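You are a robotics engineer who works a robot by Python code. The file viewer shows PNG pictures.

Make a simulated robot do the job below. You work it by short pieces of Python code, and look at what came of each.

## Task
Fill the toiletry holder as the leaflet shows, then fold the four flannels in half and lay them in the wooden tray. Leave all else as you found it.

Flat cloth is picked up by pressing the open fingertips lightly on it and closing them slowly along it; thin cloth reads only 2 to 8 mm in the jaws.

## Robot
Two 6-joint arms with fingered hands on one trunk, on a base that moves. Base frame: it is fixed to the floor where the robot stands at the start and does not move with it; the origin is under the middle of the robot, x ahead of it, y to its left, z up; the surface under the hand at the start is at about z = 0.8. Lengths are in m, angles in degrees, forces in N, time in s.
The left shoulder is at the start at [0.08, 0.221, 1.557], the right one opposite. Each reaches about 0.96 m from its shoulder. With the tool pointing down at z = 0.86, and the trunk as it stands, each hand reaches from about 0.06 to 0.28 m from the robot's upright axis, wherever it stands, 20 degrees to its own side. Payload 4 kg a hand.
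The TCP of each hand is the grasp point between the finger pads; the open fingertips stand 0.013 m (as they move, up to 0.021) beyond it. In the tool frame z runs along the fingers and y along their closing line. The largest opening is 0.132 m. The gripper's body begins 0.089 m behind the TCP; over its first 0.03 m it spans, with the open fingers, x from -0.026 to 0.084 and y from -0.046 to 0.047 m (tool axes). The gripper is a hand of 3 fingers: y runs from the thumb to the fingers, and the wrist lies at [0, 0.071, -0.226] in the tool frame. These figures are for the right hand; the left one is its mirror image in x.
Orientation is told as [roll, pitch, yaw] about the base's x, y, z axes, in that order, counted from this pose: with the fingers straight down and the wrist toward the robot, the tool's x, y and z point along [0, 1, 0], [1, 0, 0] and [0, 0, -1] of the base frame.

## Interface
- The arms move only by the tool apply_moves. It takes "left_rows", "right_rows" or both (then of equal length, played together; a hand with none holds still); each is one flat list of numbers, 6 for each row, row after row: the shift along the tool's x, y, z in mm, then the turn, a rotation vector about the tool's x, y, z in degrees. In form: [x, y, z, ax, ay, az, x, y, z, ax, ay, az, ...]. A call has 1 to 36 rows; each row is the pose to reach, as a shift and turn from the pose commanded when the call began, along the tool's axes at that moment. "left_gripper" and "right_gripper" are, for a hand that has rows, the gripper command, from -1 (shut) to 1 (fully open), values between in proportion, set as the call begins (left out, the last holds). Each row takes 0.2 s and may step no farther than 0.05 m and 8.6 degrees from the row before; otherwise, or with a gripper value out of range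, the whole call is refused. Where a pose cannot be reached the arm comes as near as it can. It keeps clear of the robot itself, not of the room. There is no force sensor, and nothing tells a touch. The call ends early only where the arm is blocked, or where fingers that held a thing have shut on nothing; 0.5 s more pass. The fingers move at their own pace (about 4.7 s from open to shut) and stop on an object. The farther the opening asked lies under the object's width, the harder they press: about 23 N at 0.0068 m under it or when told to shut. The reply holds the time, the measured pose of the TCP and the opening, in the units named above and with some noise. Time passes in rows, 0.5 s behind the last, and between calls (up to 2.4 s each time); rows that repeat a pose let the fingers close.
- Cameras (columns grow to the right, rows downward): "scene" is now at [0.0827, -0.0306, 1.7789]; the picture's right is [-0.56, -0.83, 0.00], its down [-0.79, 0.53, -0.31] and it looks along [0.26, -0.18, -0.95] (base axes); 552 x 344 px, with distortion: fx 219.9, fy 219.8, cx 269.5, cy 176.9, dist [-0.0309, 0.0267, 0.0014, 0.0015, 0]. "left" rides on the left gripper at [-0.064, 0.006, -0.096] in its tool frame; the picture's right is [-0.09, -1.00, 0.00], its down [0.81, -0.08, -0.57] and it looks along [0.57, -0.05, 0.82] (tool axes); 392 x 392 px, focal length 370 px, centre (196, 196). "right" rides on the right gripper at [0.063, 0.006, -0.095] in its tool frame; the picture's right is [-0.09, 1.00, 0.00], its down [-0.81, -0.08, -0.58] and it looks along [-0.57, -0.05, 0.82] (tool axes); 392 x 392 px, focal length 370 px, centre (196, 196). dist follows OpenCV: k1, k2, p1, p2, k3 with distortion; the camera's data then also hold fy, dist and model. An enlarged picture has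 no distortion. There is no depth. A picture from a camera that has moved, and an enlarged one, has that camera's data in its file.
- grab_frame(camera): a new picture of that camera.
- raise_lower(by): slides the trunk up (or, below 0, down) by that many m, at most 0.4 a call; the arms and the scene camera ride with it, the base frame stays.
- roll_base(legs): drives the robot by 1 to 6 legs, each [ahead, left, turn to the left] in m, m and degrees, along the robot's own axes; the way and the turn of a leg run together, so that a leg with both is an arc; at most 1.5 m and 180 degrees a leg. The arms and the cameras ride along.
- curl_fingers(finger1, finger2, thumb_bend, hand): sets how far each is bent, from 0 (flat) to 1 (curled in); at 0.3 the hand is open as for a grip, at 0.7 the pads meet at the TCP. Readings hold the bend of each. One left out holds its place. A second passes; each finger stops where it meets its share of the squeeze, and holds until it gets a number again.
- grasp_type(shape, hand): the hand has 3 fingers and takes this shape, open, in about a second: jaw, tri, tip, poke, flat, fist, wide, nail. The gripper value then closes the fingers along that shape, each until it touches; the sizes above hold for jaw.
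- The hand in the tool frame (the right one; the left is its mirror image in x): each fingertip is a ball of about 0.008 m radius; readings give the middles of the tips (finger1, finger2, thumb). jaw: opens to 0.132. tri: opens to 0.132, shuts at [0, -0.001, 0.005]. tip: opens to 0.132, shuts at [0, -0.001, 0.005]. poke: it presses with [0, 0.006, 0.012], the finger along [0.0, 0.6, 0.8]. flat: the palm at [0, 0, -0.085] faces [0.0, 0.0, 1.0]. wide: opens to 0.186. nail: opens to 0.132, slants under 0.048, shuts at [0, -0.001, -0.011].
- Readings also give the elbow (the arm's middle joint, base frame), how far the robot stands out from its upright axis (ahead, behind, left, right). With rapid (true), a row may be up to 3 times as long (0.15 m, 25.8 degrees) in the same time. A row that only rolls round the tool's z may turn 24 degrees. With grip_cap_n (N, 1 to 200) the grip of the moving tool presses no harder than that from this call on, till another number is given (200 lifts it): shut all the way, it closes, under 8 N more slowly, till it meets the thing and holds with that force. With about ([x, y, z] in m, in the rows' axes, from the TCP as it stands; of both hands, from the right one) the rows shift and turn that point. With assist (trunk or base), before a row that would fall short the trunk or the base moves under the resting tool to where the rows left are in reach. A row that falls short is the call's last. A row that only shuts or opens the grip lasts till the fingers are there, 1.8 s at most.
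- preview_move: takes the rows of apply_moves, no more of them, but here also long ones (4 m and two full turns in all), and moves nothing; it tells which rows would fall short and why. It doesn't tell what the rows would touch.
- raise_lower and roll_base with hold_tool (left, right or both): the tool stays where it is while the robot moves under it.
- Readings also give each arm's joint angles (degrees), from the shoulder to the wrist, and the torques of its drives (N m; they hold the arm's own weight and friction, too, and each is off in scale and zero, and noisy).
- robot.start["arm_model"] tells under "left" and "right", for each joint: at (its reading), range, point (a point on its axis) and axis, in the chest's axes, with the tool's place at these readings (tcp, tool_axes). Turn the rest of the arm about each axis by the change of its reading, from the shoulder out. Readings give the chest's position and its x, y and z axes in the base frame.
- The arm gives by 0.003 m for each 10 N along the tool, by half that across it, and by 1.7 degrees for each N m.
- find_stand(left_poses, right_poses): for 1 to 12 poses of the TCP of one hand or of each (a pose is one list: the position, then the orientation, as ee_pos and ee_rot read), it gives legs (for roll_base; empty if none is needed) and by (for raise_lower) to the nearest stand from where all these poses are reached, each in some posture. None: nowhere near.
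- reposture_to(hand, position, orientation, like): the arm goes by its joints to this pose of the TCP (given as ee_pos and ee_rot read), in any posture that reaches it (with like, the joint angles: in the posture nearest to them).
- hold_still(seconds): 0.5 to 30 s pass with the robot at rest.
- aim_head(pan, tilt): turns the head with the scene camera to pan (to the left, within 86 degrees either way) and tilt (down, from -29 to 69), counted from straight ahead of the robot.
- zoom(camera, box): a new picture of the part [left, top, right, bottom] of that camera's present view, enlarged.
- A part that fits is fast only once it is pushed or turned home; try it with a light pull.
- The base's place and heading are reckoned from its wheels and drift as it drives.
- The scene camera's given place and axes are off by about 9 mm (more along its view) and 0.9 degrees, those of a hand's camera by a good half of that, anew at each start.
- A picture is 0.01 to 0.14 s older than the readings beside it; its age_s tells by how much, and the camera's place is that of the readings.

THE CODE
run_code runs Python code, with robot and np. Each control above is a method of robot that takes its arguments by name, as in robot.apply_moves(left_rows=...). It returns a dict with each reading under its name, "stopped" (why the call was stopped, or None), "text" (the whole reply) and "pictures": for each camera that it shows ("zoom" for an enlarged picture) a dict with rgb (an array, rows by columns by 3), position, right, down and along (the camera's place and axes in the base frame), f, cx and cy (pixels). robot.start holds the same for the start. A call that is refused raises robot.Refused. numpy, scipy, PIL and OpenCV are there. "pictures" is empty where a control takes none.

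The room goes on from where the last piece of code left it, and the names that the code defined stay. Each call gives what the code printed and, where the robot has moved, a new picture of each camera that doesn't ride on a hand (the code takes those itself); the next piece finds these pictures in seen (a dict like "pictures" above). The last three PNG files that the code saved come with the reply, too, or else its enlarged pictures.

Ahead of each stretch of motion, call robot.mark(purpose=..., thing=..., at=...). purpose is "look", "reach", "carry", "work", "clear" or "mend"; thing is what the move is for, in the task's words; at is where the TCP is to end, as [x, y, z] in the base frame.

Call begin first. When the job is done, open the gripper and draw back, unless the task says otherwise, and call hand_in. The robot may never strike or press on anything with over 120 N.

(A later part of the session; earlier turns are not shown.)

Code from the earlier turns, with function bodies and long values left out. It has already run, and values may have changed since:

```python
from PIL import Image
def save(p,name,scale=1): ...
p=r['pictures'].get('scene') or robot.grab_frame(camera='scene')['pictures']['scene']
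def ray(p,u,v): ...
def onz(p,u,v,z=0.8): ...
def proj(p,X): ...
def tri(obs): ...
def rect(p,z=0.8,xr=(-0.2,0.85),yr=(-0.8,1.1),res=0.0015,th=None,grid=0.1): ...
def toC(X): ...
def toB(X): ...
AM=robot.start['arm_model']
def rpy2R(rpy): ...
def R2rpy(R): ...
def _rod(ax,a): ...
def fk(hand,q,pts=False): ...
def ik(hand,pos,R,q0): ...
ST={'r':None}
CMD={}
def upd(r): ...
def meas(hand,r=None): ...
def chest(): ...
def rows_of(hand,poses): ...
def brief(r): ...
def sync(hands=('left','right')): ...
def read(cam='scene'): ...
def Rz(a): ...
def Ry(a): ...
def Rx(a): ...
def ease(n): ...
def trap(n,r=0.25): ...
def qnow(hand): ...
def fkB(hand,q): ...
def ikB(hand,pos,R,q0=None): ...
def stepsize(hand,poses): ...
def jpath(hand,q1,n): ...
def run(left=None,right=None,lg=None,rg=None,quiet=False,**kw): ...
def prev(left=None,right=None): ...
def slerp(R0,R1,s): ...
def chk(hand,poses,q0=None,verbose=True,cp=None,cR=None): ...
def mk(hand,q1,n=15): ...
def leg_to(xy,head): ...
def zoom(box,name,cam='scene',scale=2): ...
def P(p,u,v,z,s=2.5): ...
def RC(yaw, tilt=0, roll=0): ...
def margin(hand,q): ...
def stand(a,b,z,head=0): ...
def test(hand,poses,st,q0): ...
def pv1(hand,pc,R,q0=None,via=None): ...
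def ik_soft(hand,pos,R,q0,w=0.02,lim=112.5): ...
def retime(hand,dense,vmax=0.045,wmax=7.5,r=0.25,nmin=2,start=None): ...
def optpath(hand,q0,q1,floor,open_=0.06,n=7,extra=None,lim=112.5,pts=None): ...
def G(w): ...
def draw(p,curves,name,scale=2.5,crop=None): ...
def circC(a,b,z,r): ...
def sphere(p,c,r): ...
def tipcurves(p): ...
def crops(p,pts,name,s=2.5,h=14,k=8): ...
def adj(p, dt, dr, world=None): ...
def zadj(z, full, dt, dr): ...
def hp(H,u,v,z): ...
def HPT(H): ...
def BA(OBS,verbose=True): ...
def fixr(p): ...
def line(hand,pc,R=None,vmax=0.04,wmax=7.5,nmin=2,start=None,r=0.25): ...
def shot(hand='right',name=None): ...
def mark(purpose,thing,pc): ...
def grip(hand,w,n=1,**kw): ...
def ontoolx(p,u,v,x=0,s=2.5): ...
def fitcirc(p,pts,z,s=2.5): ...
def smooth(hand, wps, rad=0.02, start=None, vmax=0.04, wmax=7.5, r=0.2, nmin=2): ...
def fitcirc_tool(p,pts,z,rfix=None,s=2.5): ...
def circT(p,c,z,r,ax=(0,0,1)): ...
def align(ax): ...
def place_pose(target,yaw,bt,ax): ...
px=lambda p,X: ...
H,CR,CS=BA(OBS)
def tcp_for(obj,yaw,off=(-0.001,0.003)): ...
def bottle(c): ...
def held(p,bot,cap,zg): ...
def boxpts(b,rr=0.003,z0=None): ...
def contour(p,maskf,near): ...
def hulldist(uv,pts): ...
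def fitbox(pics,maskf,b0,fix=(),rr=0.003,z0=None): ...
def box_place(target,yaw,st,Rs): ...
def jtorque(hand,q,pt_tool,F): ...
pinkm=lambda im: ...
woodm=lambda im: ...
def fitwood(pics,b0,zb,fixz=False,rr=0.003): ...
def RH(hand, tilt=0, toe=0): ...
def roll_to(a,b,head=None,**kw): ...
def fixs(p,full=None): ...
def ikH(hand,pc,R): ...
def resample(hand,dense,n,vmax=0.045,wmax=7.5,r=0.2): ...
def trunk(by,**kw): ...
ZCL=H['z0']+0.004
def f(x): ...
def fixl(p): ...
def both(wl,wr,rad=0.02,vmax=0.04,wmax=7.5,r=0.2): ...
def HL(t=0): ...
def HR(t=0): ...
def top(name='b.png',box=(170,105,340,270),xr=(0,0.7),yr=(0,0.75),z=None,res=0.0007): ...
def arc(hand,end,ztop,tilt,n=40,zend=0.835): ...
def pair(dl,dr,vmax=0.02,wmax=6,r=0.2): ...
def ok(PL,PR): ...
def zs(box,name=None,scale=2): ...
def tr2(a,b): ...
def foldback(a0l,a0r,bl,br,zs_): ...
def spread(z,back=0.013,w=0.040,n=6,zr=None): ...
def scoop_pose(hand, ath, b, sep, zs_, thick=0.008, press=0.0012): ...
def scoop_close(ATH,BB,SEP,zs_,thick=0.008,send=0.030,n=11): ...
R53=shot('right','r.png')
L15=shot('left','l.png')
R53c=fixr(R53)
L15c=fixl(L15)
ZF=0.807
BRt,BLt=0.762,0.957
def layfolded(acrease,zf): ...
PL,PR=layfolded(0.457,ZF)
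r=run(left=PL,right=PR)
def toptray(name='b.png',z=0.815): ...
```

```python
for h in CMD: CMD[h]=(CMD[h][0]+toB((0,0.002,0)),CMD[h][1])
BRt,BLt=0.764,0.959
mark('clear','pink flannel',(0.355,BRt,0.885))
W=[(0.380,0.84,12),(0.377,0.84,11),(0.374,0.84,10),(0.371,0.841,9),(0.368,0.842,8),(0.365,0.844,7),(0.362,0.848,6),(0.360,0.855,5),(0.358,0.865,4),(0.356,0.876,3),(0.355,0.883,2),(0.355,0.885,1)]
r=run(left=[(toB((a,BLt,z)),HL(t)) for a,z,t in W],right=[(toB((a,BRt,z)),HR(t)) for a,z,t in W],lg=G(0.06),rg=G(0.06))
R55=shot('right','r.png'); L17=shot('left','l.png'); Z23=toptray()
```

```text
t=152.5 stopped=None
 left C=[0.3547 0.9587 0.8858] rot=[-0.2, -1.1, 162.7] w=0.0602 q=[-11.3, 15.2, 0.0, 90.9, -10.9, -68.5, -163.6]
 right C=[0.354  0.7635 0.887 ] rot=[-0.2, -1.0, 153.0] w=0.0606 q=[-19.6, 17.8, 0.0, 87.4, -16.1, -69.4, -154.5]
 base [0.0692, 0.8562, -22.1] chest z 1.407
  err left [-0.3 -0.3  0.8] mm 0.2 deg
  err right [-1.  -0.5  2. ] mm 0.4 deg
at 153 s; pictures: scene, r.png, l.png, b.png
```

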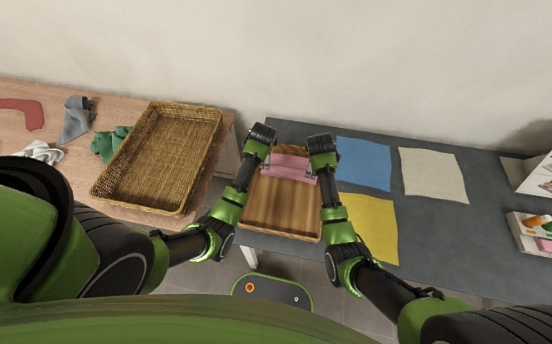

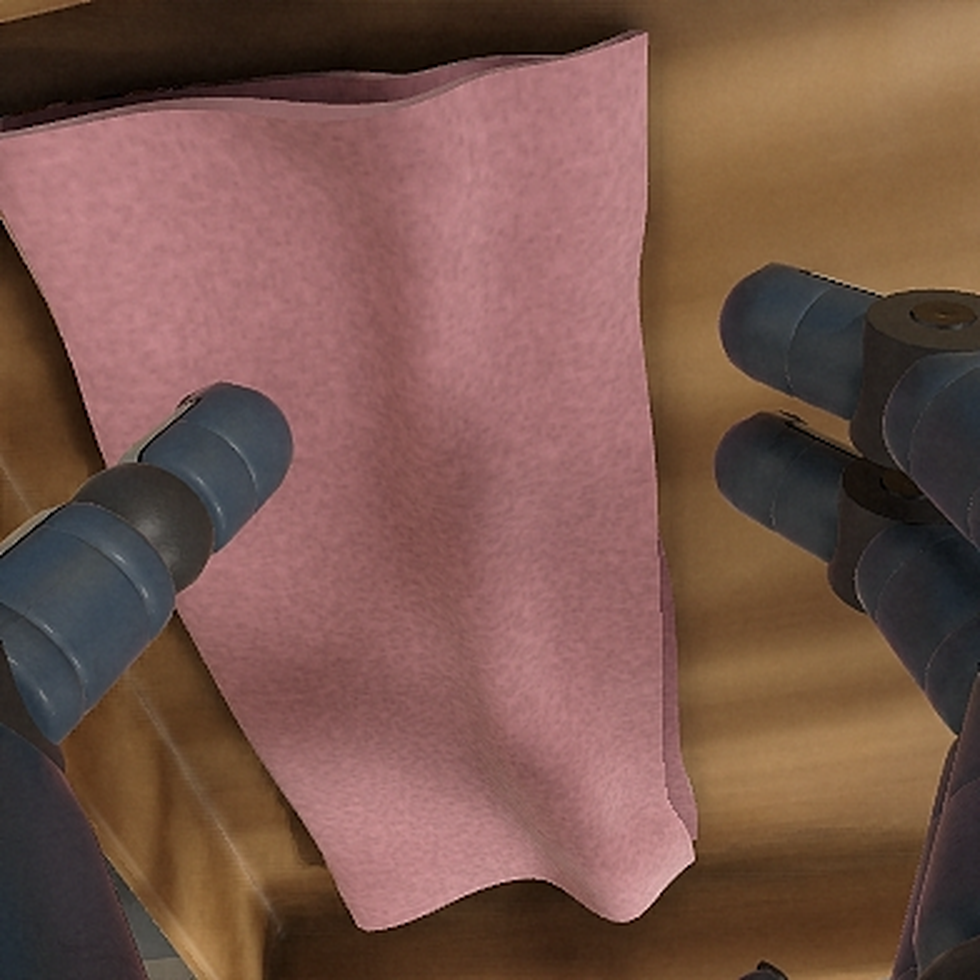

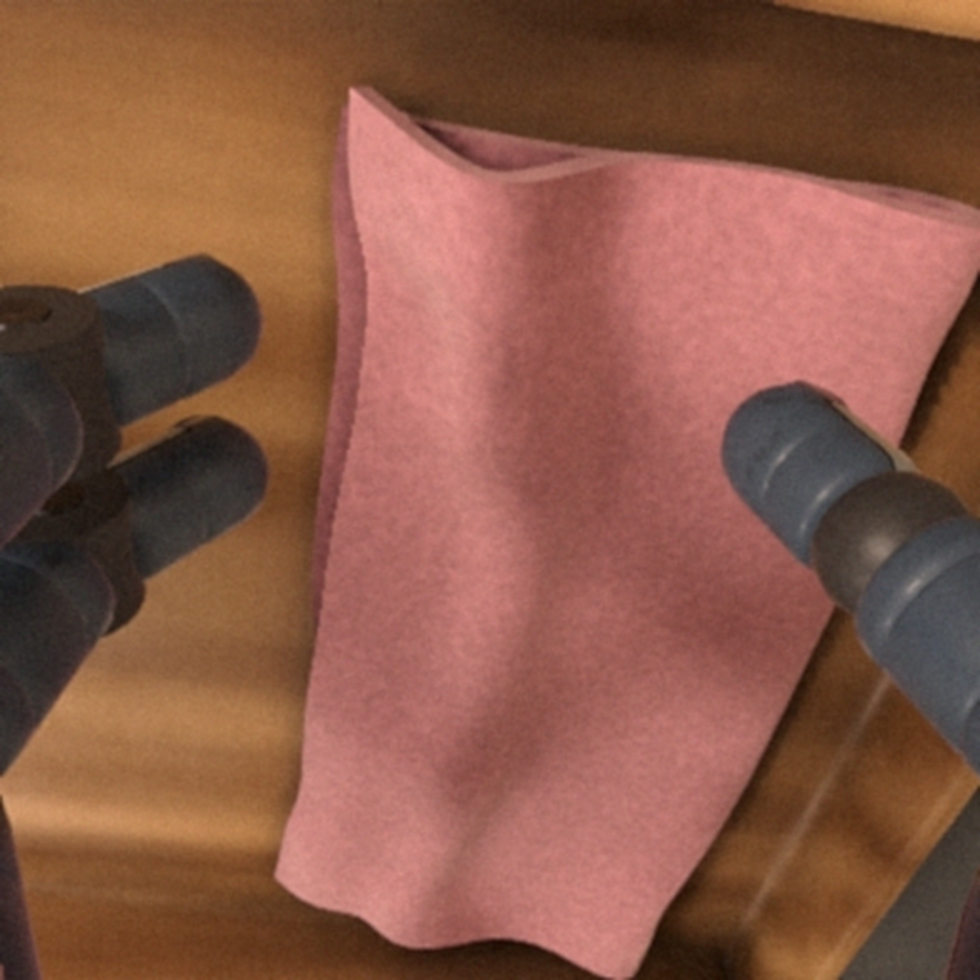

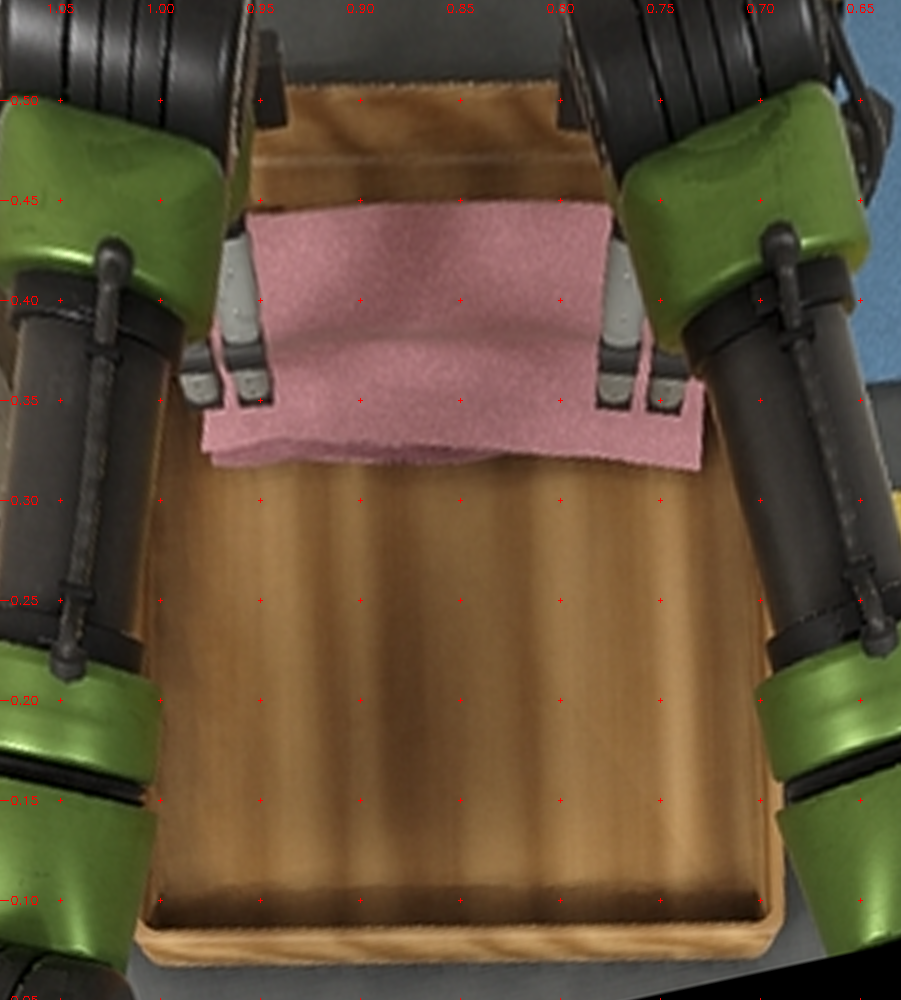

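```python
import inspect
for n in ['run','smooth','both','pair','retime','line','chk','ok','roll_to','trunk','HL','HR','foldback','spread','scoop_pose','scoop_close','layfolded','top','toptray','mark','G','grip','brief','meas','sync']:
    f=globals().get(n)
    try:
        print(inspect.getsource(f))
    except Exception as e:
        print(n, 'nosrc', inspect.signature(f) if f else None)
print(CMD); print(H); print(BLt,BRt)
```

```text
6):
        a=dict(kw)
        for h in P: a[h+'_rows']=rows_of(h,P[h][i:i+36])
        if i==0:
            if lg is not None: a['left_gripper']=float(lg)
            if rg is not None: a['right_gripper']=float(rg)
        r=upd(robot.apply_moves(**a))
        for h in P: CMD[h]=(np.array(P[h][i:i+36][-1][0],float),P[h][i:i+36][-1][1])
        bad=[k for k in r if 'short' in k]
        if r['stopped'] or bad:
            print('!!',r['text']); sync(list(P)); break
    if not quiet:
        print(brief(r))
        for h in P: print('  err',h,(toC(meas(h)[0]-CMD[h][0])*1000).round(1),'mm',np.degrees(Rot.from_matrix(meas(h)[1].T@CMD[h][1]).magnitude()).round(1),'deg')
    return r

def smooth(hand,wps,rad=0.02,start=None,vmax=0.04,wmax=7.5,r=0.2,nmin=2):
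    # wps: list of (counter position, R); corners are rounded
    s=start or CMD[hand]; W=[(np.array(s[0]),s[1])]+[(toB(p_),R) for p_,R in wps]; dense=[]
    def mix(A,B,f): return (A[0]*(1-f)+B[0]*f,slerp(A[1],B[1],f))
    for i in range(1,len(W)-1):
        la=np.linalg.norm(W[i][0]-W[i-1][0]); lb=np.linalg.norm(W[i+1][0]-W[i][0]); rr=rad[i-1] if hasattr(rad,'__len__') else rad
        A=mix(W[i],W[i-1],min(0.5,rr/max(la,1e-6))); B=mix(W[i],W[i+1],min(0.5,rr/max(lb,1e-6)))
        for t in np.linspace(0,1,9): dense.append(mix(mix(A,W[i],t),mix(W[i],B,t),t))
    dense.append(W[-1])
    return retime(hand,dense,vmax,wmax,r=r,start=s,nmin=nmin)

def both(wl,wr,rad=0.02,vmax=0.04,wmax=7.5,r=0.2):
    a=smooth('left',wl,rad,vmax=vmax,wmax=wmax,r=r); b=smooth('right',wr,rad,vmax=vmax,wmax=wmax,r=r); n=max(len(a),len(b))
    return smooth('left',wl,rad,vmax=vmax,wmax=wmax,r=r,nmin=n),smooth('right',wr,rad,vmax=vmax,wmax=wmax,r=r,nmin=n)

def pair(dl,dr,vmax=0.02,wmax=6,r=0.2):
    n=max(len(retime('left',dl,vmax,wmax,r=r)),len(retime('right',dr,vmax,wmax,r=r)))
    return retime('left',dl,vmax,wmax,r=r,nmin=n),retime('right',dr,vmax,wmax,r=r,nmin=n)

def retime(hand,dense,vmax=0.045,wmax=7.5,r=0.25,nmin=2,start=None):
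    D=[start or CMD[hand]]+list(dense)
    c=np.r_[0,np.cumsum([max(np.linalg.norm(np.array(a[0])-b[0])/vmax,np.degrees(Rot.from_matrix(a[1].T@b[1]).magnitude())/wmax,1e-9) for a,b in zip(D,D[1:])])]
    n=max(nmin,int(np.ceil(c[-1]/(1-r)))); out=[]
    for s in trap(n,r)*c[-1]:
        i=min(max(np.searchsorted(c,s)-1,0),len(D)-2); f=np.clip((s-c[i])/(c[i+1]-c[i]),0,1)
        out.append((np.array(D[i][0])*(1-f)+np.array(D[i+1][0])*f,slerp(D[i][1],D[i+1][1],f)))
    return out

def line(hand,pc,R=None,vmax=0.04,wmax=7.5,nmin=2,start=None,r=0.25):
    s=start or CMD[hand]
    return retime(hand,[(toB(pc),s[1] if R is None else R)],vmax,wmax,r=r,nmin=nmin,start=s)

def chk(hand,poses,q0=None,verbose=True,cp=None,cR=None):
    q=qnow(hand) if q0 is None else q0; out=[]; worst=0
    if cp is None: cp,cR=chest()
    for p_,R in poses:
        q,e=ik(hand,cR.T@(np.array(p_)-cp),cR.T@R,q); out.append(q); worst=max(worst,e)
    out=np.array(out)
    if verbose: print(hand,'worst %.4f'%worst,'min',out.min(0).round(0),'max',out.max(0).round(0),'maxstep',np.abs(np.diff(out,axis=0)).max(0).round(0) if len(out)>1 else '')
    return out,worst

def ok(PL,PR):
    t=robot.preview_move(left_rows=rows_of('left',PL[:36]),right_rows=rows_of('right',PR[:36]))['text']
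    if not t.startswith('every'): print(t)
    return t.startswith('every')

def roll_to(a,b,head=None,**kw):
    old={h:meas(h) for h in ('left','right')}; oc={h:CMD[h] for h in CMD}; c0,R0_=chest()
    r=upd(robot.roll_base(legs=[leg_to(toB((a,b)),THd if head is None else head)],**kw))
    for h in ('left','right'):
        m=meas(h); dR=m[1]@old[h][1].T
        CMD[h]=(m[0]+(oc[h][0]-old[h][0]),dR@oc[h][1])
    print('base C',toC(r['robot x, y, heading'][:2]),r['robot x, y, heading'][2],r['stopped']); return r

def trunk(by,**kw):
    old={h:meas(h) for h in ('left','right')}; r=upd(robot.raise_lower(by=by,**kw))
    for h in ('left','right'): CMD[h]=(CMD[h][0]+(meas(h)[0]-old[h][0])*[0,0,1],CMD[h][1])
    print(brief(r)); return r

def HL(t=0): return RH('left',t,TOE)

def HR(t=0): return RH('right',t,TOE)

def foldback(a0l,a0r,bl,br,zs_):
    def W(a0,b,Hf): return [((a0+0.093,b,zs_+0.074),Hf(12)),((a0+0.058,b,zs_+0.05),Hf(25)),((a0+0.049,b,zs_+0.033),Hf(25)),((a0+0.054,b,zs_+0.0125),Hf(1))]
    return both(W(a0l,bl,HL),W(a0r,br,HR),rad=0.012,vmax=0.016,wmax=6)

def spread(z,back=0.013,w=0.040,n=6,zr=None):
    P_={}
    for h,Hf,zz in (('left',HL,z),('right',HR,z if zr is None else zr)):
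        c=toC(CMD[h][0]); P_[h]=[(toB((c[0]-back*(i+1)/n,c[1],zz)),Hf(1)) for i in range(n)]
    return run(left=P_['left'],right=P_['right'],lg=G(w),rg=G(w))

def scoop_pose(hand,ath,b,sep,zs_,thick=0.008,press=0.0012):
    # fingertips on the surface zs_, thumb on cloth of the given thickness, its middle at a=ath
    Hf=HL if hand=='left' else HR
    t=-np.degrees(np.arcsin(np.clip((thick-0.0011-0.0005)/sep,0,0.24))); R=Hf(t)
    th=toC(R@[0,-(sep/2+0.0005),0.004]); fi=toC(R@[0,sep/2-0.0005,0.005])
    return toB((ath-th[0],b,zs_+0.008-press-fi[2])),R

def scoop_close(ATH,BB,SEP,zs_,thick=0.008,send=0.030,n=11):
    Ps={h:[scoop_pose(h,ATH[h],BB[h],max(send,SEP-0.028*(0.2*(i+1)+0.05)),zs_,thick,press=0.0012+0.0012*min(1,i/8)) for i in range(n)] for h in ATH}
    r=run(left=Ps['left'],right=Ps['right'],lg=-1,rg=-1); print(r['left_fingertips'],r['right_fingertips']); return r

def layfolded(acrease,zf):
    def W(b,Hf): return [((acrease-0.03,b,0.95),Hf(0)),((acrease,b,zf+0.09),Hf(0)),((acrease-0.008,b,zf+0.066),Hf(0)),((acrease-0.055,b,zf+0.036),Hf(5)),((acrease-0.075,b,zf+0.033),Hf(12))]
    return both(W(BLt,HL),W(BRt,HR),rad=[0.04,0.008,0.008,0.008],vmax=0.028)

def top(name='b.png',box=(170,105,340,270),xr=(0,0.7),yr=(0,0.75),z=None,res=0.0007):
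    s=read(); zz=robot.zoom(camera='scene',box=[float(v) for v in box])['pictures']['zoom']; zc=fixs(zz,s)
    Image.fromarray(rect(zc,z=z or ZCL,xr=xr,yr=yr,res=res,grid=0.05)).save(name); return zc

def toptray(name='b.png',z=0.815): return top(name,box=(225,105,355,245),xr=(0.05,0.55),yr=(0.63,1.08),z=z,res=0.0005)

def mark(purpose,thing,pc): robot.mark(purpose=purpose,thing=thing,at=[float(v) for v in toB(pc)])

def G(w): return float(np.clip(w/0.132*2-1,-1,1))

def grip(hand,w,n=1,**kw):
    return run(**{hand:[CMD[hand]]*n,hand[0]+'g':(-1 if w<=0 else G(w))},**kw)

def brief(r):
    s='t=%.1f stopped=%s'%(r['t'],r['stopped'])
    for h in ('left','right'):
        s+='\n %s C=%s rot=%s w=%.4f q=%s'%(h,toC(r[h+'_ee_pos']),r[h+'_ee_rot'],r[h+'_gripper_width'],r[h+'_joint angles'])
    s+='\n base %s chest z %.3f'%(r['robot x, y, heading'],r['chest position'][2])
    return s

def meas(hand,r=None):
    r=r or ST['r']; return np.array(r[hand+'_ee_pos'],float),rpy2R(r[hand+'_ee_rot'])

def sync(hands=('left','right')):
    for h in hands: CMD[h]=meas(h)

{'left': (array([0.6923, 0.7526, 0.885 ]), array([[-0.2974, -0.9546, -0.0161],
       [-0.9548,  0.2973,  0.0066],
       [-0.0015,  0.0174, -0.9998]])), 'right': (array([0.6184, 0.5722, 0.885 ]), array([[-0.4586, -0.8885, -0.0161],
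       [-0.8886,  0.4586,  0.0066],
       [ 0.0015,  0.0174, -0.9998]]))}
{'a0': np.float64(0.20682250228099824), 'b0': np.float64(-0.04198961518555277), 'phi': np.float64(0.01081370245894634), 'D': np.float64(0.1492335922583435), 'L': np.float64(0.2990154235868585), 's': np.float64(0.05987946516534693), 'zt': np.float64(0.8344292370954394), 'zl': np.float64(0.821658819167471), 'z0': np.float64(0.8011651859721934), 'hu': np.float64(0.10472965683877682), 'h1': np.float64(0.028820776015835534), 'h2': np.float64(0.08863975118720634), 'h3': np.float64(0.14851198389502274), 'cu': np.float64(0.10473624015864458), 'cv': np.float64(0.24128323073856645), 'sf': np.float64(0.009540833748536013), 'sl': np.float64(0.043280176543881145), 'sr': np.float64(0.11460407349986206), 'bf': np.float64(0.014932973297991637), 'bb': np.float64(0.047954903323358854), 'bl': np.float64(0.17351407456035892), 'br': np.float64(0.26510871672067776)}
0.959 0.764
at 153 s; pictures: none, as the robot has not moved
```

```python
r=read(); print(brief(r))
toptray('a.png')
p=robot.grab_frame(camera='scene')['pictures']['scene']
Image.fromarray(p['rgb']).resize((1380,860),Image.LANCZOS).save('b.png')
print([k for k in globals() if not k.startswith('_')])
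```

```text
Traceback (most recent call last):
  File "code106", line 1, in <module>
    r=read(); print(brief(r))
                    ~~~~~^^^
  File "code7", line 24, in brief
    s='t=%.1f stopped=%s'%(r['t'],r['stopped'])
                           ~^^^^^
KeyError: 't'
at 153 s; pictures: none, as the robot has not moved
```

```python
print(brief(ST['r']))
toptray('a.png')
p=robot.grab_frame(camera='scene')['pictures']['scene']
Image.fromarray(p['rgb']).resize((1380,860),Image.LANCZOS).save('b.png')
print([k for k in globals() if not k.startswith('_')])
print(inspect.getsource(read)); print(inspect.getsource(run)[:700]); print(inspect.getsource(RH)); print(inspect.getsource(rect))
```

```text
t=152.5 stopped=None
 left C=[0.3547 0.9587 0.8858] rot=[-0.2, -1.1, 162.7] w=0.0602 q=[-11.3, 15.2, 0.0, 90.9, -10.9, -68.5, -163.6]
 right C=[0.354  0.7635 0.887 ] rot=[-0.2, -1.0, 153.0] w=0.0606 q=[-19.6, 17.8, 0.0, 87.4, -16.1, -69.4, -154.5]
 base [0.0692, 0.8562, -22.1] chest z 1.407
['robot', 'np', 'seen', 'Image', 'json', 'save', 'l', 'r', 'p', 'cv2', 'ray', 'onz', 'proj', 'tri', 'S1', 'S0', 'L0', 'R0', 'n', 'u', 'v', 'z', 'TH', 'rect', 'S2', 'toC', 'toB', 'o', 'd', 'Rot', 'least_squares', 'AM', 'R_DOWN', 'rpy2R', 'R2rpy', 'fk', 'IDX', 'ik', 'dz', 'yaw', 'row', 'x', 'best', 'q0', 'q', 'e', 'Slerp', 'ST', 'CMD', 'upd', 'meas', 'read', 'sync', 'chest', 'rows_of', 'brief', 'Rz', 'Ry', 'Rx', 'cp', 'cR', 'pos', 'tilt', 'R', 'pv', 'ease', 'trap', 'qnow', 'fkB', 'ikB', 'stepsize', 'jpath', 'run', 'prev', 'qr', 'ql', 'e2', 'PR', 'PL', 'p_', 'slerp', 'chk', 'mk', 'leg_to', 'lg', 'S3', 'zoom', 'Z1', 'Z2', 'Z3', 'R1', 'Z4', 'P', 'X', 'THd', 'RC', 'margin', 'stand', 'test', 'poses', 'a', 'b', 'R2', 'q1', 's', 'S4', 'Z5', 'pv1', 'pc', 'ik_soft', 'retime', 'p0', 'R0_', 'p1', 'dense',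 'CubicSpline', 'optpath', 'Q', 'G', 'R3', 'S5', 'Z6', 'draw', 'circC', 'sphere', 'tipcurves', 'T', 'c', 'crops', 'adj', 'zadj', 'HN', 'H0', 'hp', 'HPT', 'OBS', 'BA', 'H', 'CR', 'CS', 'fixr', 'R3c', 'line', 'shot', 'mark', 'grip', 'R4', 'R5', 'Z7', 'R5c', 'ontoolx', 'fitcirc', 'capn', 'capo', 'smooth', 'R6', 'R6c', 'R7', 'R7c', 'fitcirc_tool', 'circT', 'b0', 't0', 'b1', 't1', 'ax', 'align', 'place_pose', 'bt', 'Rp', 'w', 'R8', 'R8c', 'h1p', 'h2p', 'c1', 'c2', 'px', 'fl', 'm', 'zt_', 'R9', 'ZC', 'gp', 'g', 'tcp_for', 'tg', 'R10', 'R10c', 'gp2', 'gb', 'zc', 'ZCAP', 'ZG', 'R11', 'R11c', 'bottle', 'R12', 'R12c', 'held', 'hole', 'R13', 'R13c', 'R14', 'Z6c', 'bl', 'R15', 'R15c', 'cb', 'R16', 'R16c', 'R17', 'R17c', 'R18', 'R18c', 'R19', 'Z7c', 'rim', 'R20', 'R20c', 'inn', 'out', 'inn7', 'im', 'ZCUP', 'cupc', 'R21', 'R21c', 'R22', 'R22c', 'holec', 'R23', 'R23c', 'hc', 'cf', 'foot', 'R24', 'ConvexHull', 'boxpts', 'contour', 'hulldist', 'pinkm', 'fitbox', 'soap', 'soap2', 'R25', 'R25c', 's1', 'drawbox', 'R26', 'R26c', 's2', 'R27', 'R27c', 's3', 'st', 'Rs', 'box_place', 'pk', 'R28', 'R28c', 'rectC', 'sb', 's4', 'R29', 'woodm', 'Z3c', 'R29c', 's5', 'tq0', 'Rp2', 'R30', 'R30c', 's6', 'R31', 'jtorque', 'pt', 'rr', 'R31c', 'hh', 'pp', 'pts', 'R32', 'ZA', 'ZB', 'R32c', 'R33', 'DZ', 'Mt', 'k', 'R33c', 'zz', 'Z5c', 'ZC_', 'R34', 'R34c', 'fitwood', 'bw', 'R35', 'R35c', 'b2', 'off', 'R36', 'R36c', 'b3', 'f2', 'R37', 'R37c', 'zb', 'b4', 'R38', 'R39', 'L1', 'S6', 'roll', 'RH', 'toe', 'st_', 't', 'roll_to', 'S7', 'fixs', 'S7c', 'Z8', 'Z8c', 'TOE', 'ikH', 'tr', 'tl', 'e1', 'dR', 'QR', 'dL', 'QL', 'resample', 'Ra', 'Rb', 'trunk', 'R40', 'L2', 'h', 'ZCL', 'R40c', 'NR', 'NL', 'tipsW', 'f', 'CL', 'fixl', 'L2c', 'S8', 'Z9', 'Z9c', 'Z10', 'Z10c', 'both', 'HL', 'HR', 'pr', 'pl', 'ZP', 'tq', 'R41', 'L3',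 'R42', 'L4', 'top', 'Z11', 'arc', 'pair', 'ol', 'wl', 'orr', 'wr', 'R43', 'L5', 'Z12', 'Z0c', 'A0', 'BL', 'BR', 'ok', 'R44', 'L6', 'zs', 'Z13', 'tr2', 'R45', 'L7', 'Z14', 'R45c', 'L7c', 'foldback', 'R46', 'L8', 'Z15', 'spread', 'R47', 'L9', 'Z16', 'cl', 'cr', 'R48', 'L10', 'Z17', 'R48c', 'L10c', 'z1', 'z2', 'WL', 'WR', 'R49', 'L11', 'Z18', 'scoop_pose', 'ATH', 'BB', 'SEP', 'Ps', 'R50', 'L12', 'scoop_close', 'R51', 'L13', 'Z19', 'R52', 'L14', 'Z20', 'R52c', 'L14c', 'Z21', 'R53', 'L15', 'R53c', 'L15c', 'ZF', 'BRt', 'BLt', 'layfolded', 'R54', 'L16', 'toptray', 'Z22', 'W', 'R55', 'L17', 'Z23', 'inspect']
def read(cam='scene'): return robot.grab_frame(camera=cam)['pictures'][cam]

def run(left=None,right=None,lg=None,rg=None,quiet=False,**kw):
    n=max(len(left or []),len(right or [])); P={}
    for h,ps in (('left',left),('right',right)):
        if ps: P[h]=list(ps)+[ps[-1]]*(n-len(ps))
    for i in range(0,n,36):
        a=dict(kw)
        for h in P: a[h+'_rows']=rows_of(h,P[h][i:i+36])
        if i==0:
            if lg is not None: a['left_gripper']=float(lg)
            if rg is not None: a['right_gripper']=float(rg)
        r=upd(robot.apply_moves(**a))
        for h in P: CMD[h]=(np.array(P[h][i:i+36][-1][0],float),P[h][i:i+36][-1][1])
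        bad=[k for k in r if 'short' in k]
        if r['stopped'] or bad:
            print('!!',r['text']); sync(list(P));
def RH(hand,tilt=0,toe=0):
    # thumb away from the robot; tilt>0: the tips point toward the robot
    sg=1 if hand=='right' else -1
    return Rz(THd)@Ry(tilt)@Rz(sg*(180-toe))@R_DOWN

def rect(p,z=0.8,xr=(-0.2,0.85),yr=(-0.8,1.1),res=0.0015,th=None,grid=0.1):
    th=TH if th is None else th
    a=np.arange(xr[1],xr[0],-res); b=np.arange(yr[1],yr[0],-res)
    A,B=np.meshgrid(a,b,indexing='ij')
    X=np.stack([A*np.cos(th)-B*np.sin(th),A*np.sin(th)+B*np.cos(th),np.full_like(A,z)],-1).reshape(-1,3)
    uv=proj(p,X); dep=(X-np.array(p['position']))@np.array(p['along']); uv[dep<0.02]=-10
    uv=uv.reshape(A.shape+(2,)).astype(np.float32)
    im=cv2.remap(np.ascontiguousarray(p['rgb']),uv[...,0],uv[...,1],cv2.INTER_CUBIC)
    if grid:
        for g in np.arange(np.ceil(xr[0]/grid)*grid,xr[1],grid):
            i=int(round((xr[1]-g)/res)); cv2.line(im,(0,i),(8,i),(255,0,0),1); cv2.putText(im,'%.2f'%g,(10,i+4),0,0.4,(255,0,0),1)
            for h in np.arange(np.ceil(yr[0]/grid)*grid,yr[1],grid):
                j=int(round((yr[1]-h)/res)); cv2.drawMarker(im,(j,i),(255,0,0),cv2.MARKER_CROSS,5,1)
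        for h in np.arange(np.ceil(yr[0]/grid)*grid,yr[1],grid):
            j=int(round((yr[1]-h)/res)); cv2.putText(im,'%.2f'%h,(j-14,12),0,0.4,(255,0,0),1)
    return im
at 153 s; pictures: a.png, b.png
```

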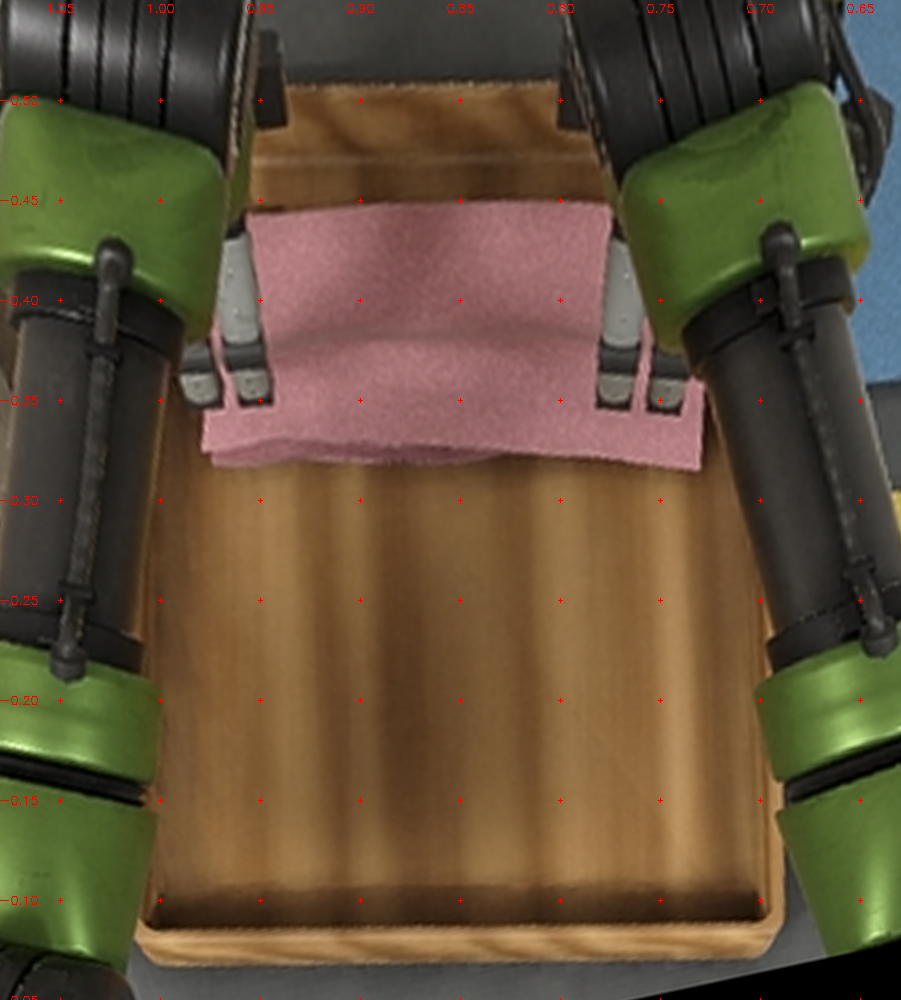

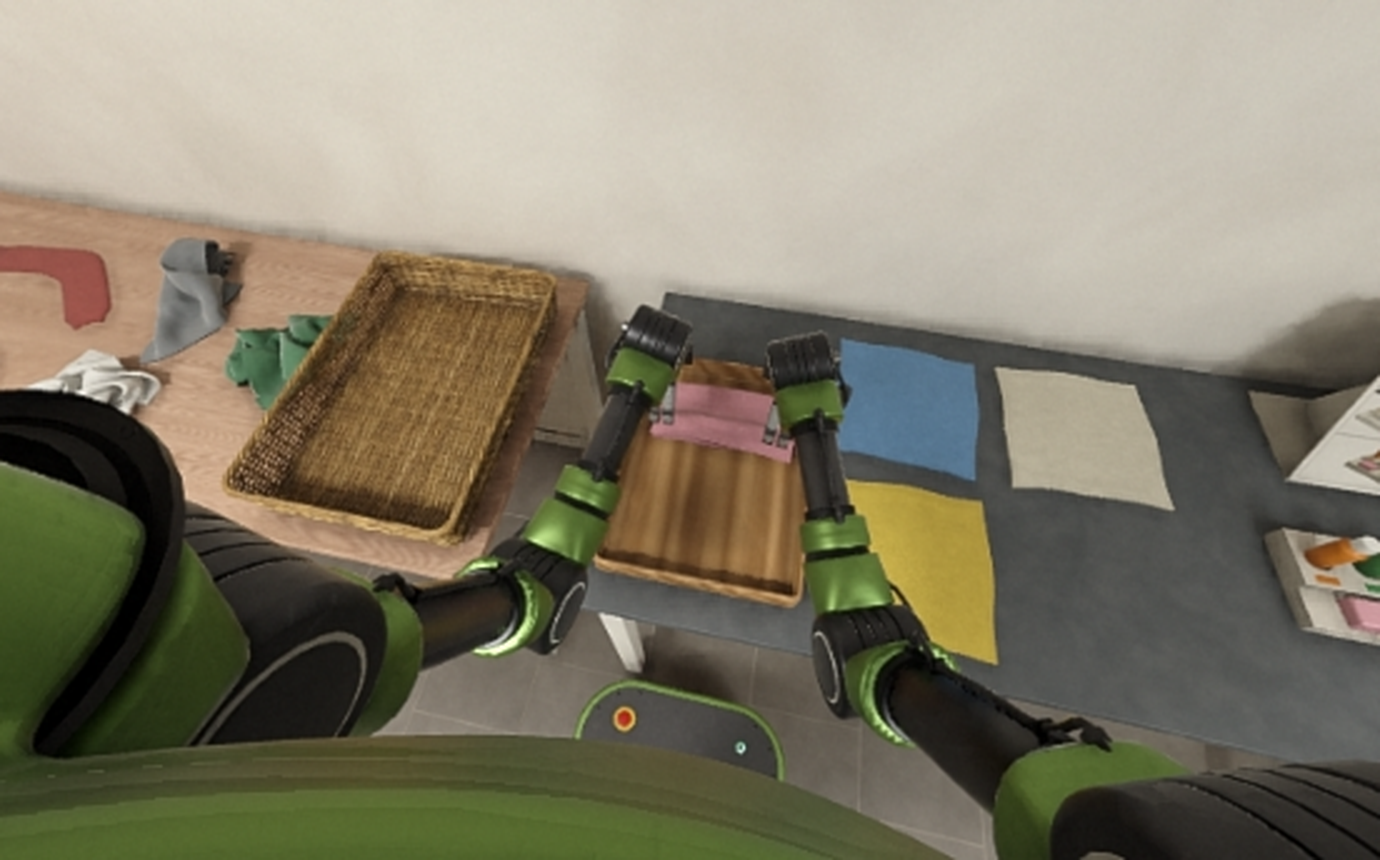

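```python
for h in ('left','right'):
    print(h,[j['range'] for j in AM[h]['joints']] if 'joints' in AM[h] else AM[h])
cp,cR=chest(); print(toC(cp)); bC=toC(ST['r']['robot x, y, heading'][:2]); print(bC)
def shifted(wps,Hf,sa,sb,cz):
    d=np.array([sa-bC[0],sb-bC[1],cz-cp[2]])
    return [(toB(np.array(p_)-d),Hf(t_)) for p_,t_ in wps]
def tryst(name,wl,wr,sa,sb,cz):
    PL_=shifted(wl,HL,sa,sb,cz); PR_=shifted(wr,HR,sa,sb,cz)
    t=robot.preview_move(left_rows=rows_of('left',PL_),right_rows=rows_of('right',PR_))['text']
    ql,el=chk('left',PL_,verbose=False); qr,er=chk('right',PR_,verbose=False)
    print(name,(sa,sb,cz),'OK' if t.startswith('every') else t[:260],'| own ik %.4f %.4f'%(el,er),ql[-1].round(0),qr[-1].round(0))
for cz in (1.407,1.33):
  for sb in (0.53,0.69):
    tryst('yellow',[((0.183,0.627,0.8155),1),((0.183,0.627,1.0),1)],[((0.183,0.427,0.8155),1),((0.183,0.427,1.0),1)],-0.26,sb,cz)
    tryst('blue',[((0.45,0.627,1.0),1),((0.492,0.627,0.8155),1)],[((0.45,0.43,1.0),1),((0.485,0.43,0.8155),1)],-0.26,sb,cz)
  for sb in (0.69,0.85):
    for nm,w in (('far-',[(0.45,0.99,-10),(0.44,0.94,-15),(0.33,0.85,-30)]),('near+',[(0.12,0.99,5),(0.13,0.93,10),(0.25,0.84,28)]),('near-',[(0.30,0.99,-5),(0.29,0.93,-10),(0.18,0.84,-28)])):
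        tryst(nm,[((a_,0.953,z_),t_) for a_,z_,t_ in w],[((a_,0.753,z_),t_) for a_,z_,t_ in w],-0.26,sb,cz)
```

```text
left {'at': [-0.03, 38.84, 0.0, 37.19, -0.01, -115.93, -0.03], 'range': [[-107.0, 107.0], [-66.0, 124.0], [0.0, 0.0], [2.0, 147.0], [-164.0, 164.0], [-115.0, 115.0], [-172.0, 172.0]], 'point': [[0.0741, 0.2203, 0.1041], [0.0745, 0.2203, 0.0005], [0.1454, 0.2203, -0.0869], [0.3402, 0.2202, -0.2669], [0.4375, 0.2202, -0.3298], [0.6634, 0.2201, -0.3851], [0.6186, 0.2202, -0.439]], 'axis': [[-0.0035, -0.0003, 1.0], [-0.0005, -1.0, -0.0003], [0.0, 0.0, 0.0], [-0.0005, -1.0, -0.0003], [-0.9713, 0.0004, 0.238], [-0.0006, -1.0, -0.0005], [0.6387, -0.0007, 0.7695]], 'slides': [False, False, False, False, False, False, False], 'tcp': [0.5939, 0.2202, -0.6111], 'tool_axes': [[0.0009, 1.0, 0.0001], [1.0, -0.0009, 0.0054], [0.0054, 0.0001, -1.0]]}
right {'at': [-12.63, 37.97, 0.0, 38.95, 8.99, -115.8, 13.76], 'range': [[-107.0, 107.0], [-66.0, 124.0], [0.0, 0.0], [2.0, 147.0], [-164.0, 164.0], [-115.0, 115.0], [-172.0, 172.0]], 'point': [[0.0741, -0.2214, 0.1039], [0.0745, -0.2214, 0.0003], [0.1424, -0.2062, -0.0881], [0.3298, -0.1643, -0.271], [0.4256, -0.1429, -0.3324], [0.6469, -0.0933, -0.3842], [0.6022, -0.0933, -0.4381]], 'axis': [[0.0035, 0.0003, -1.0], [0.2186, -0.9758, 0.0004], [0.0, 0.0, 0.0], [0.2186, -0.9758, 0.0004], [0.9513, 0.213, -0.2229], [0.182, -0.9715, -0.1518], [-0.6381, 0.0008, -0.77]], 'slides': [False, False, False, False, False, False, False], 'tcp': [0.5776, -0.0932, -0.6103], 'tool_axes': [[0.0012, 1.0, 0.0001], [1.0, -0.0012, 0.0062], [0.0062, 0.0001, -1.0]]}
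[-0.2548  0.8216  1.4072]
[-0.2609  0.8184]
yellow (-0.26, 0.53, 1.407) OK | own ik 0.0000 0.0000 [ -24.    1.    0.  130.  -18.  -95. -158.] [ -22.   -0.    0.  131.  -17.  -95. -160.]
blue (-0.26, 0.53, 1.407) OK | own ik 0.0000 0.0000 [ -13.   51.    0.   18.  -20.  -33. -149.] [ -11.   44.    0.   32.  -17.  -39. -154.]
yellow (-0.26, 0.69, 1.407) right hand would fall short: row 1, 2 (row 1: joint 6 at its end (1 is at the shoulder); short by 0.065 m and 0.0 degrees; no clear posture reaches the last pose from here; it does with the base 0.071 m ahead and 0.071 to the left; it does with the tool turned | own ik 0.0000 0.0327 [ -45.   13.    0.  114.  -29.  -98. -142.] [   3.   -5.    0.  135.   -6.  -91. -172.]
blue (-0.26, 0.69, 1.407) left hand would fall short: row 2 (row 2: the arm is stretched; short by 0.066 m and 0.0 degrees; the last pose is in reach with the trunk moved by -0.15 m; with assist the robot looks for a place from which the rows are in reach)
right hand would fall short:  | own ik 0.0346 0.0217 [ -26.   54.    0.   12.  -36.  -31. -124.] [   3.   40.    0.   39.   -7.  -40. -172.]
far- (-0.26, 0.69, 1.407) left hand would fall short: row 1, 2, 3 (row 1: joint 6 at its end (1 is at the shoulder); short by 0.071 m and 4.0 degrees; the last pose is in reach with the trunk moved by 0.05 m; with assist the robot looks for a place from which the rows are in reach)
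lef | own ik 0.0174 0.0000 [   3.   -7.    0.   99.   -6.  -23. -172.] [ -40.    9.    0.   82.  -62.  -48. -108.]
near+ (-0.26, 0.69, 1.407) left hand would fall short: row 1, 2, 3 (row 1: joint 6 at its end (1 is at the shoulder); short by 0.12 m and 2.0 degrees; no clear posture reaches the last pose from here; it does with the base 0.071 m ahead and 0.071 to the left; it does with the tool turne | own ik 0.0316 0.0000 [   2.   15.    0.   84.   -6.  -87. -172.] [ -31.   28.    0.   65.   -9.  -84. -144.]
near- (-0.26, 0.69, 1.407) left hand would fall short: row 1, 2, 3 (row 1: joint 6 at its end (1 is at the shoulder); short by 0.073 m and 3.0 degrees; another posture of the arm reaches the last pose; with assist the robot looks for a place from which the rows are in reach)
left finger | own ik 0.0238 0.0000 [   4.  -29.    0.  116.   -6.  -19. -172.] [ -56.   -6.    0.   98.  -64.  -63. -102.]
far- (-0.26, 0.85, 1.407) OK | own ik 0.0000 0.0000 [ -21.   -3.    0.   96.  -45.  -33. -129.] [ -20.   -4.    0.   97.  -45.  -33. -129.]
near+ (-0.26, 0.85, 1.407) OK | own ik 0.0000 0.0000 [ -15.   17.    0.   81.   -6.  -88. -161.] [ -15.   17.    0.   82.   -6.  -88. -161.]
near- (-0.26, 0.85, 1.407) OK | own ik 0.0000 0.0000 [ -34.  -23.    0.  112.  -56.  -42. -113.] [ -33.  -23.    0.  113.  -57.  -42. -113.]
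yellow (-0.26, 0.53, 1.33) OK | own ik 0.0000 0.0000 [ -24.   10.    0.  136.  -19. -109. -163.] [ -22.    9.    0.  137.  -18. -109. -164.]
blue (-0.26, 0.53, 1.33) OK | own ik 0.0000 0.0000 [ -13.   42.    0.   49.  -14.  -54. -158.] [ -11.   39.    0.   54.  -13.  -56. -160.]
yellow (-0.26, 0.69, 1.33) right hand would fall short: row 1, 2 (row 1: joint 6 at its end (1 is at the shoulder); short by 0.069 m and 0.0 degrees; no clear posture reaches the last pose from here; it does with the base 0.0 m ahead and 0.1 to the left; it does with the tool turned by  | own ik 0.0000 0.0364 [ -45.   20.    0.  119.  -30. -109. -148.] [   7.    6.    0.  141.   -0. -108. -172.]
blue (-0.26, 0.69, 1.33) left hand would fall short: row 2 (row 2: the arm is stretched; short by 0.012 m and 0.0 degrees; the last pose is in reach with the trunk moved by -0.1 m; with assist the robot looks for a place from which the rows are in reach)
right hand would fall short: r | own ik 0.0082 0.0245 [ -26.   61.    0.   12.  -29.  -40. -132.] [   3.   37.    0.   58.   -6.  -56. -172.]
far- (-0.26, 0.69, 1.33) left hand would fall short: row 1, 2, 3 (row 1: joint 6 at its end (1 is at the shoulder); short by 0.097 m and 4.0 degrees; the last pose is in reach with the trunk moved by 0.1 m; with assist the robot looks for a place from which the rows are in reach)
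left | own ik 0.0204 0.0000 [   3.   -6.    0.  112.   -6.  -36. -172.] [ -40.    9.    0.   94.  -53.  -55. -122.]
near+ (-0.26, 0.69, 1.33) left hand would fall short: row 1, 2, 3 (row 1: joint 6 at its end (1 is at the shoulder); short by 0.15 m and 3.0 degrees; no clear posture reaches the last pose from here; it does with the base 0.071 m ahead and 0.071 to the left; it does with the tool turne | own ik 0.0374 0.0018 [   2.   16.    0.   95.   -5.  -99. -172.] [ -31.   28.    0.   77.   -9.  -97. -146.]
near- (-0.26, 0.69, 1.33) left hand would fall short: row 1, 2, 3 (row 1: joint 6 at its end (1 is at the shoulder); short by 0.103 m and 3.0 degrees; another posture of the arm reaches the last pose; with assist the robot looks for a place from which the rows are in reach)
left finger | own ik 0.0273 0.0000 [   3.  -29.    0.  129.   -6.  -32. -172.] [ -56.   -5.    0.  110.  -59.  -70. -114.]
far- (-0.26, 0.85, 1.33) OK | own ik 0.0000 0.0000 [ -21.   -3.    0.  108.  -34.  -43. -142.] [ -20.   -3.    0.  109.  -34.  -43. -142.]
near+ (-0.26, 0.85, 1.33) OK | own ik 0.0000 0.0000 [ -15.   19.    0.   92.   -6. -100. -162.] [ -15.   19.    0.   92.   -6. -100. -162.]
near- (-0.26, 0.85, 1.33) OK | own ik 0.0000 0.0000 [ -34.  -23.    0.  125.  -47.  -50. -127.] [ -33.  -23.    0.  126.  -47.  -50. -127.]
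at 153 s; pictures: scene
```

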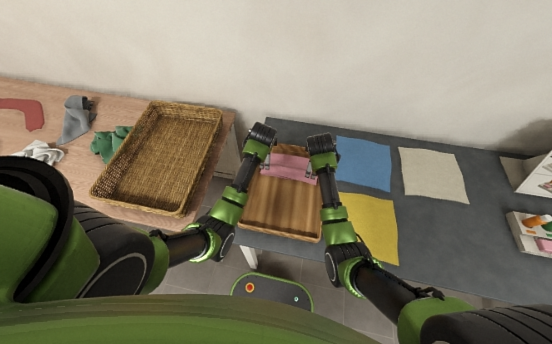

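```python
mark('reach','yellow flannel',(0.183,0.627,0.8155))
r=roll_to(-0.26,0.517)
print(brief(r))
Z24=top('a.png',box=(215,105,365,265),xr=(0.0,0.68),yr=(0.28,0.80),res=0.0007)
```

```text
base C [-0.2557  0.5218] -22.2 None
t=154.4 stopped=None
 left C=[0.3574 0.6534 0.8858] rot=[-0.2, -1.0, 162.5] w=0.0602 q=[-11.1, 15.2, 0.0, 90.9, -10.6, -68.4, -163.7]
 right C=[0.3559 0.4584 0.8868] rot=[-0.4, -1.0, 152.9] w=0.0606 q=[-19.7, 17.9, 0.0, 87.3, -16.2, -69.5, -154.4]
 base [-0.0386, 0.5798, -22.2] chest z 1.407
at 154 s; pictures: scene, a.png
```

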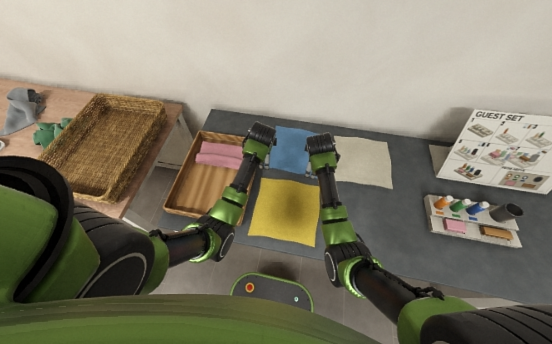

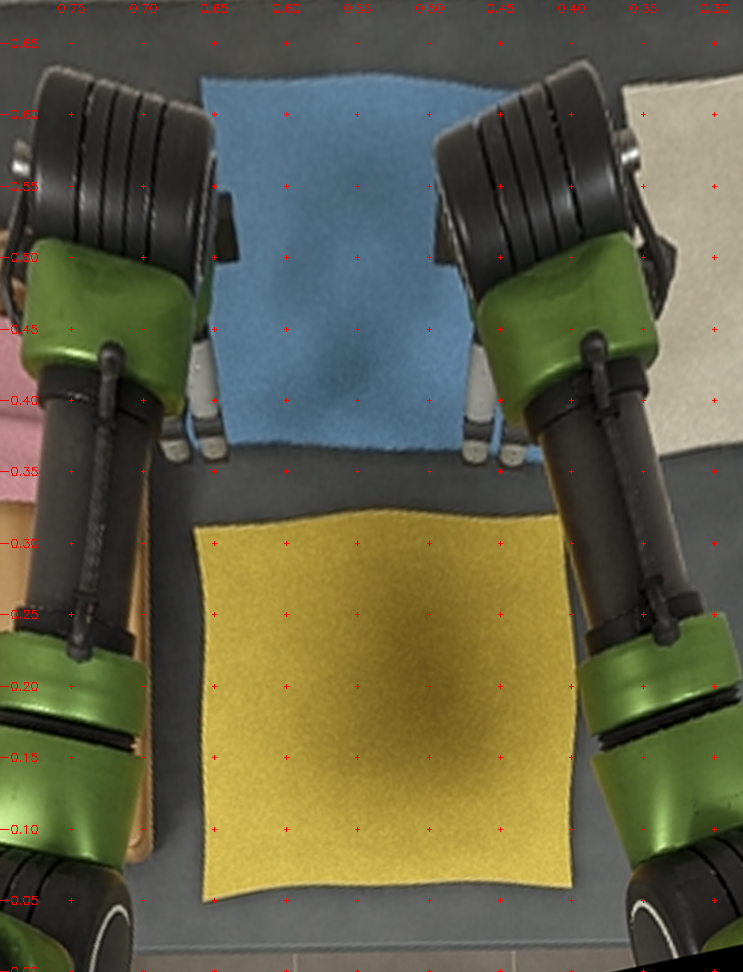

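```python
Lp=fixl(read('left')); Rp_=fixr(read('right'))
def handtop(name,xr,yr,z=None,res=0.0006):
    Lp=fixl(read('left')); Rp_=fixr(read('right'))
    a_=rect(Lp,z=z or ZCL,xr=xr,yr=yr,res=res,grid=0.05); b_=rect(Rp_,z=z or ZCL,xr=xr,yr=yr,res=res,grid=0.05)
    Image.fromarray(np.hstack([a_,b_])).save(name); return Lp,Rp_
handtop('a.png',(0.2,0.55),(0.36,0.74))
```

```text
at 154 s; pictures: a.png
```

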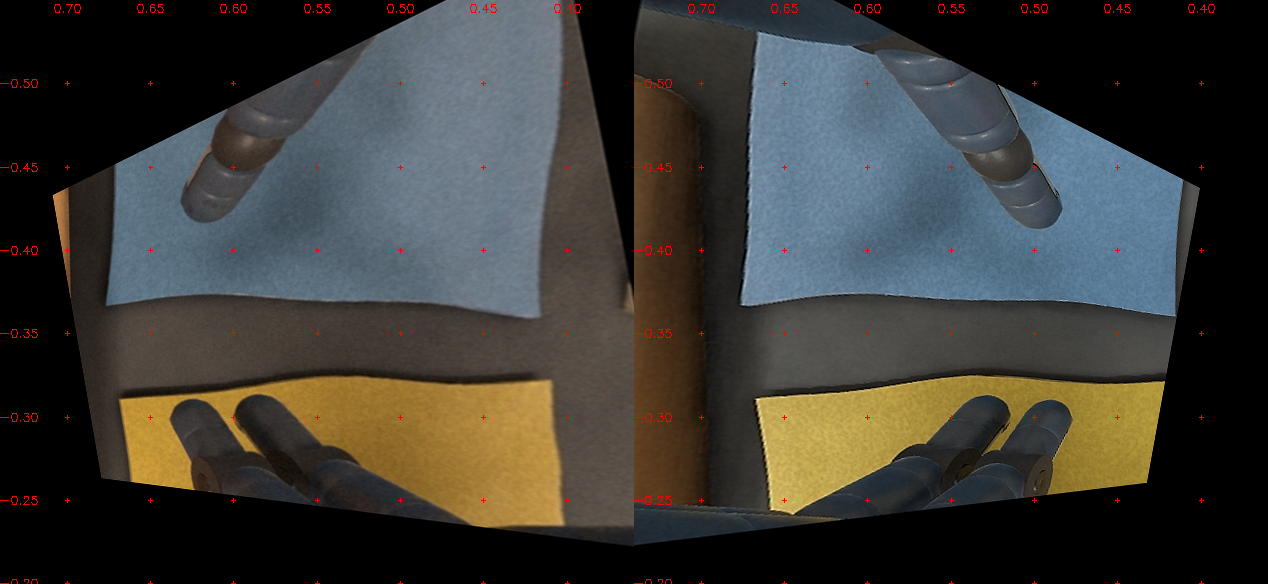

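```python
def midpinch(al,bl,ar,br,zp=0.8155,zh=0.86):
    PL,PR=both([((al,bl,zh),HL(1)),((al,bl,zp),HL(1))],[((ar,br,zh),HR(1)),((ar,br,zp),HR(1))],rad=0.03,vmax=0.03,r=0.25)
    if not ok(PL,PR): return None
    r=run(left=PL,right=PR,lg=G(0.048),rg=G(0.048))
    return r
mark('reach','yellow flannel',(0.1845,0.632,0.8155))
r=midpinch(0.1845,0.632,0.191,0.432)
print(r['left_fingertips'],r['right_fingertips'])
handtop('a.png',(0.03,0.34),(0.38,0.69))
r=run(left=[CMD['left']]*10,right=[CMD['right']]*10,lg=-1,rg=-1)
print(r['left_fingertips'],r['right_fingertips'])
L18=shot('left'); R56=shot('right')
Image.fromarray(np.hstack([L18['rgb'],R56['rgb']])).resize((1568,784),Image.LANCZOS).save('b.png')
Z25=top('c.png',box=(225,135,345,265),xr=(0.0,0.40),yr=(0.33,0.73),res=0.0005)
```

```text
t=157.9 stopped=None
 left C=[0.1843 0.6327 0.8176] rot=[0.0, -1.0, 162.5] w=0.0464 q=[-21.2, -10.2, 0.0, 108.7, -17.9, -63.5, -151.2]
 right C=[0.1901 0.4336 0.8177] rot=[-0.2, -1.0, 152.8] w=0.0492 q=[-25.0, -7.9, 0.0, 106.6, -20.2, -65.0, -146.9]
 base [-0.0388, 0.5794, -22.2] chest z 1.407
  err left [-0.2  0.7  2.1] mm 0.2 deg
  err right [-0.9  1.6  2.2] mm 0.3 deg
[[-0.0123, 0.0318, 0.0059], [0.0113, 0.0318, 0.0059], [0.0003, -0.0336, 0.0041]] [[0.0127, 0.0322, 0.0049], [-0.0125, 0.0326, 0.0055], [0.0002, -0.0335, 0.0041]]
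t=162.7 stopped=None
 left C=[0.1842 0.6325 0.817 ] rot=[0.1, -1.0, 162.5] w=0.0017 q=[-21.2, -10.2, 0.0, 108.6, -17.8, -63.5, -151.2]
 right C=[0.1899 0.4337 0.8179] rot=[-0.3, -1.0, 152.8] w=0.0000 q=[-25.0, -8.0, 0.0, 106.7, -20.1, -65.0, -146.9]
 base [-0.0388, 0.5794, -22.2] chest z 1.407
  err left [-0.3  0.5  1.5] mm 0.3 deg
  err right [-1.1  1.7  2.4] mm 0.4 deg
[[-0.0125, 0.0072, 0.0049], [0.0122, 0.007, 0.005], [-0.0006, -0.009, 0.0036]] [[0.0115, 0.0048, 0.0051], [-0.0117, 0.0041, 0.0051], [-0.0003, -0.0092, 0.0038]]
at 163 s; pictures: scene, a.png, b.png, c.png
```

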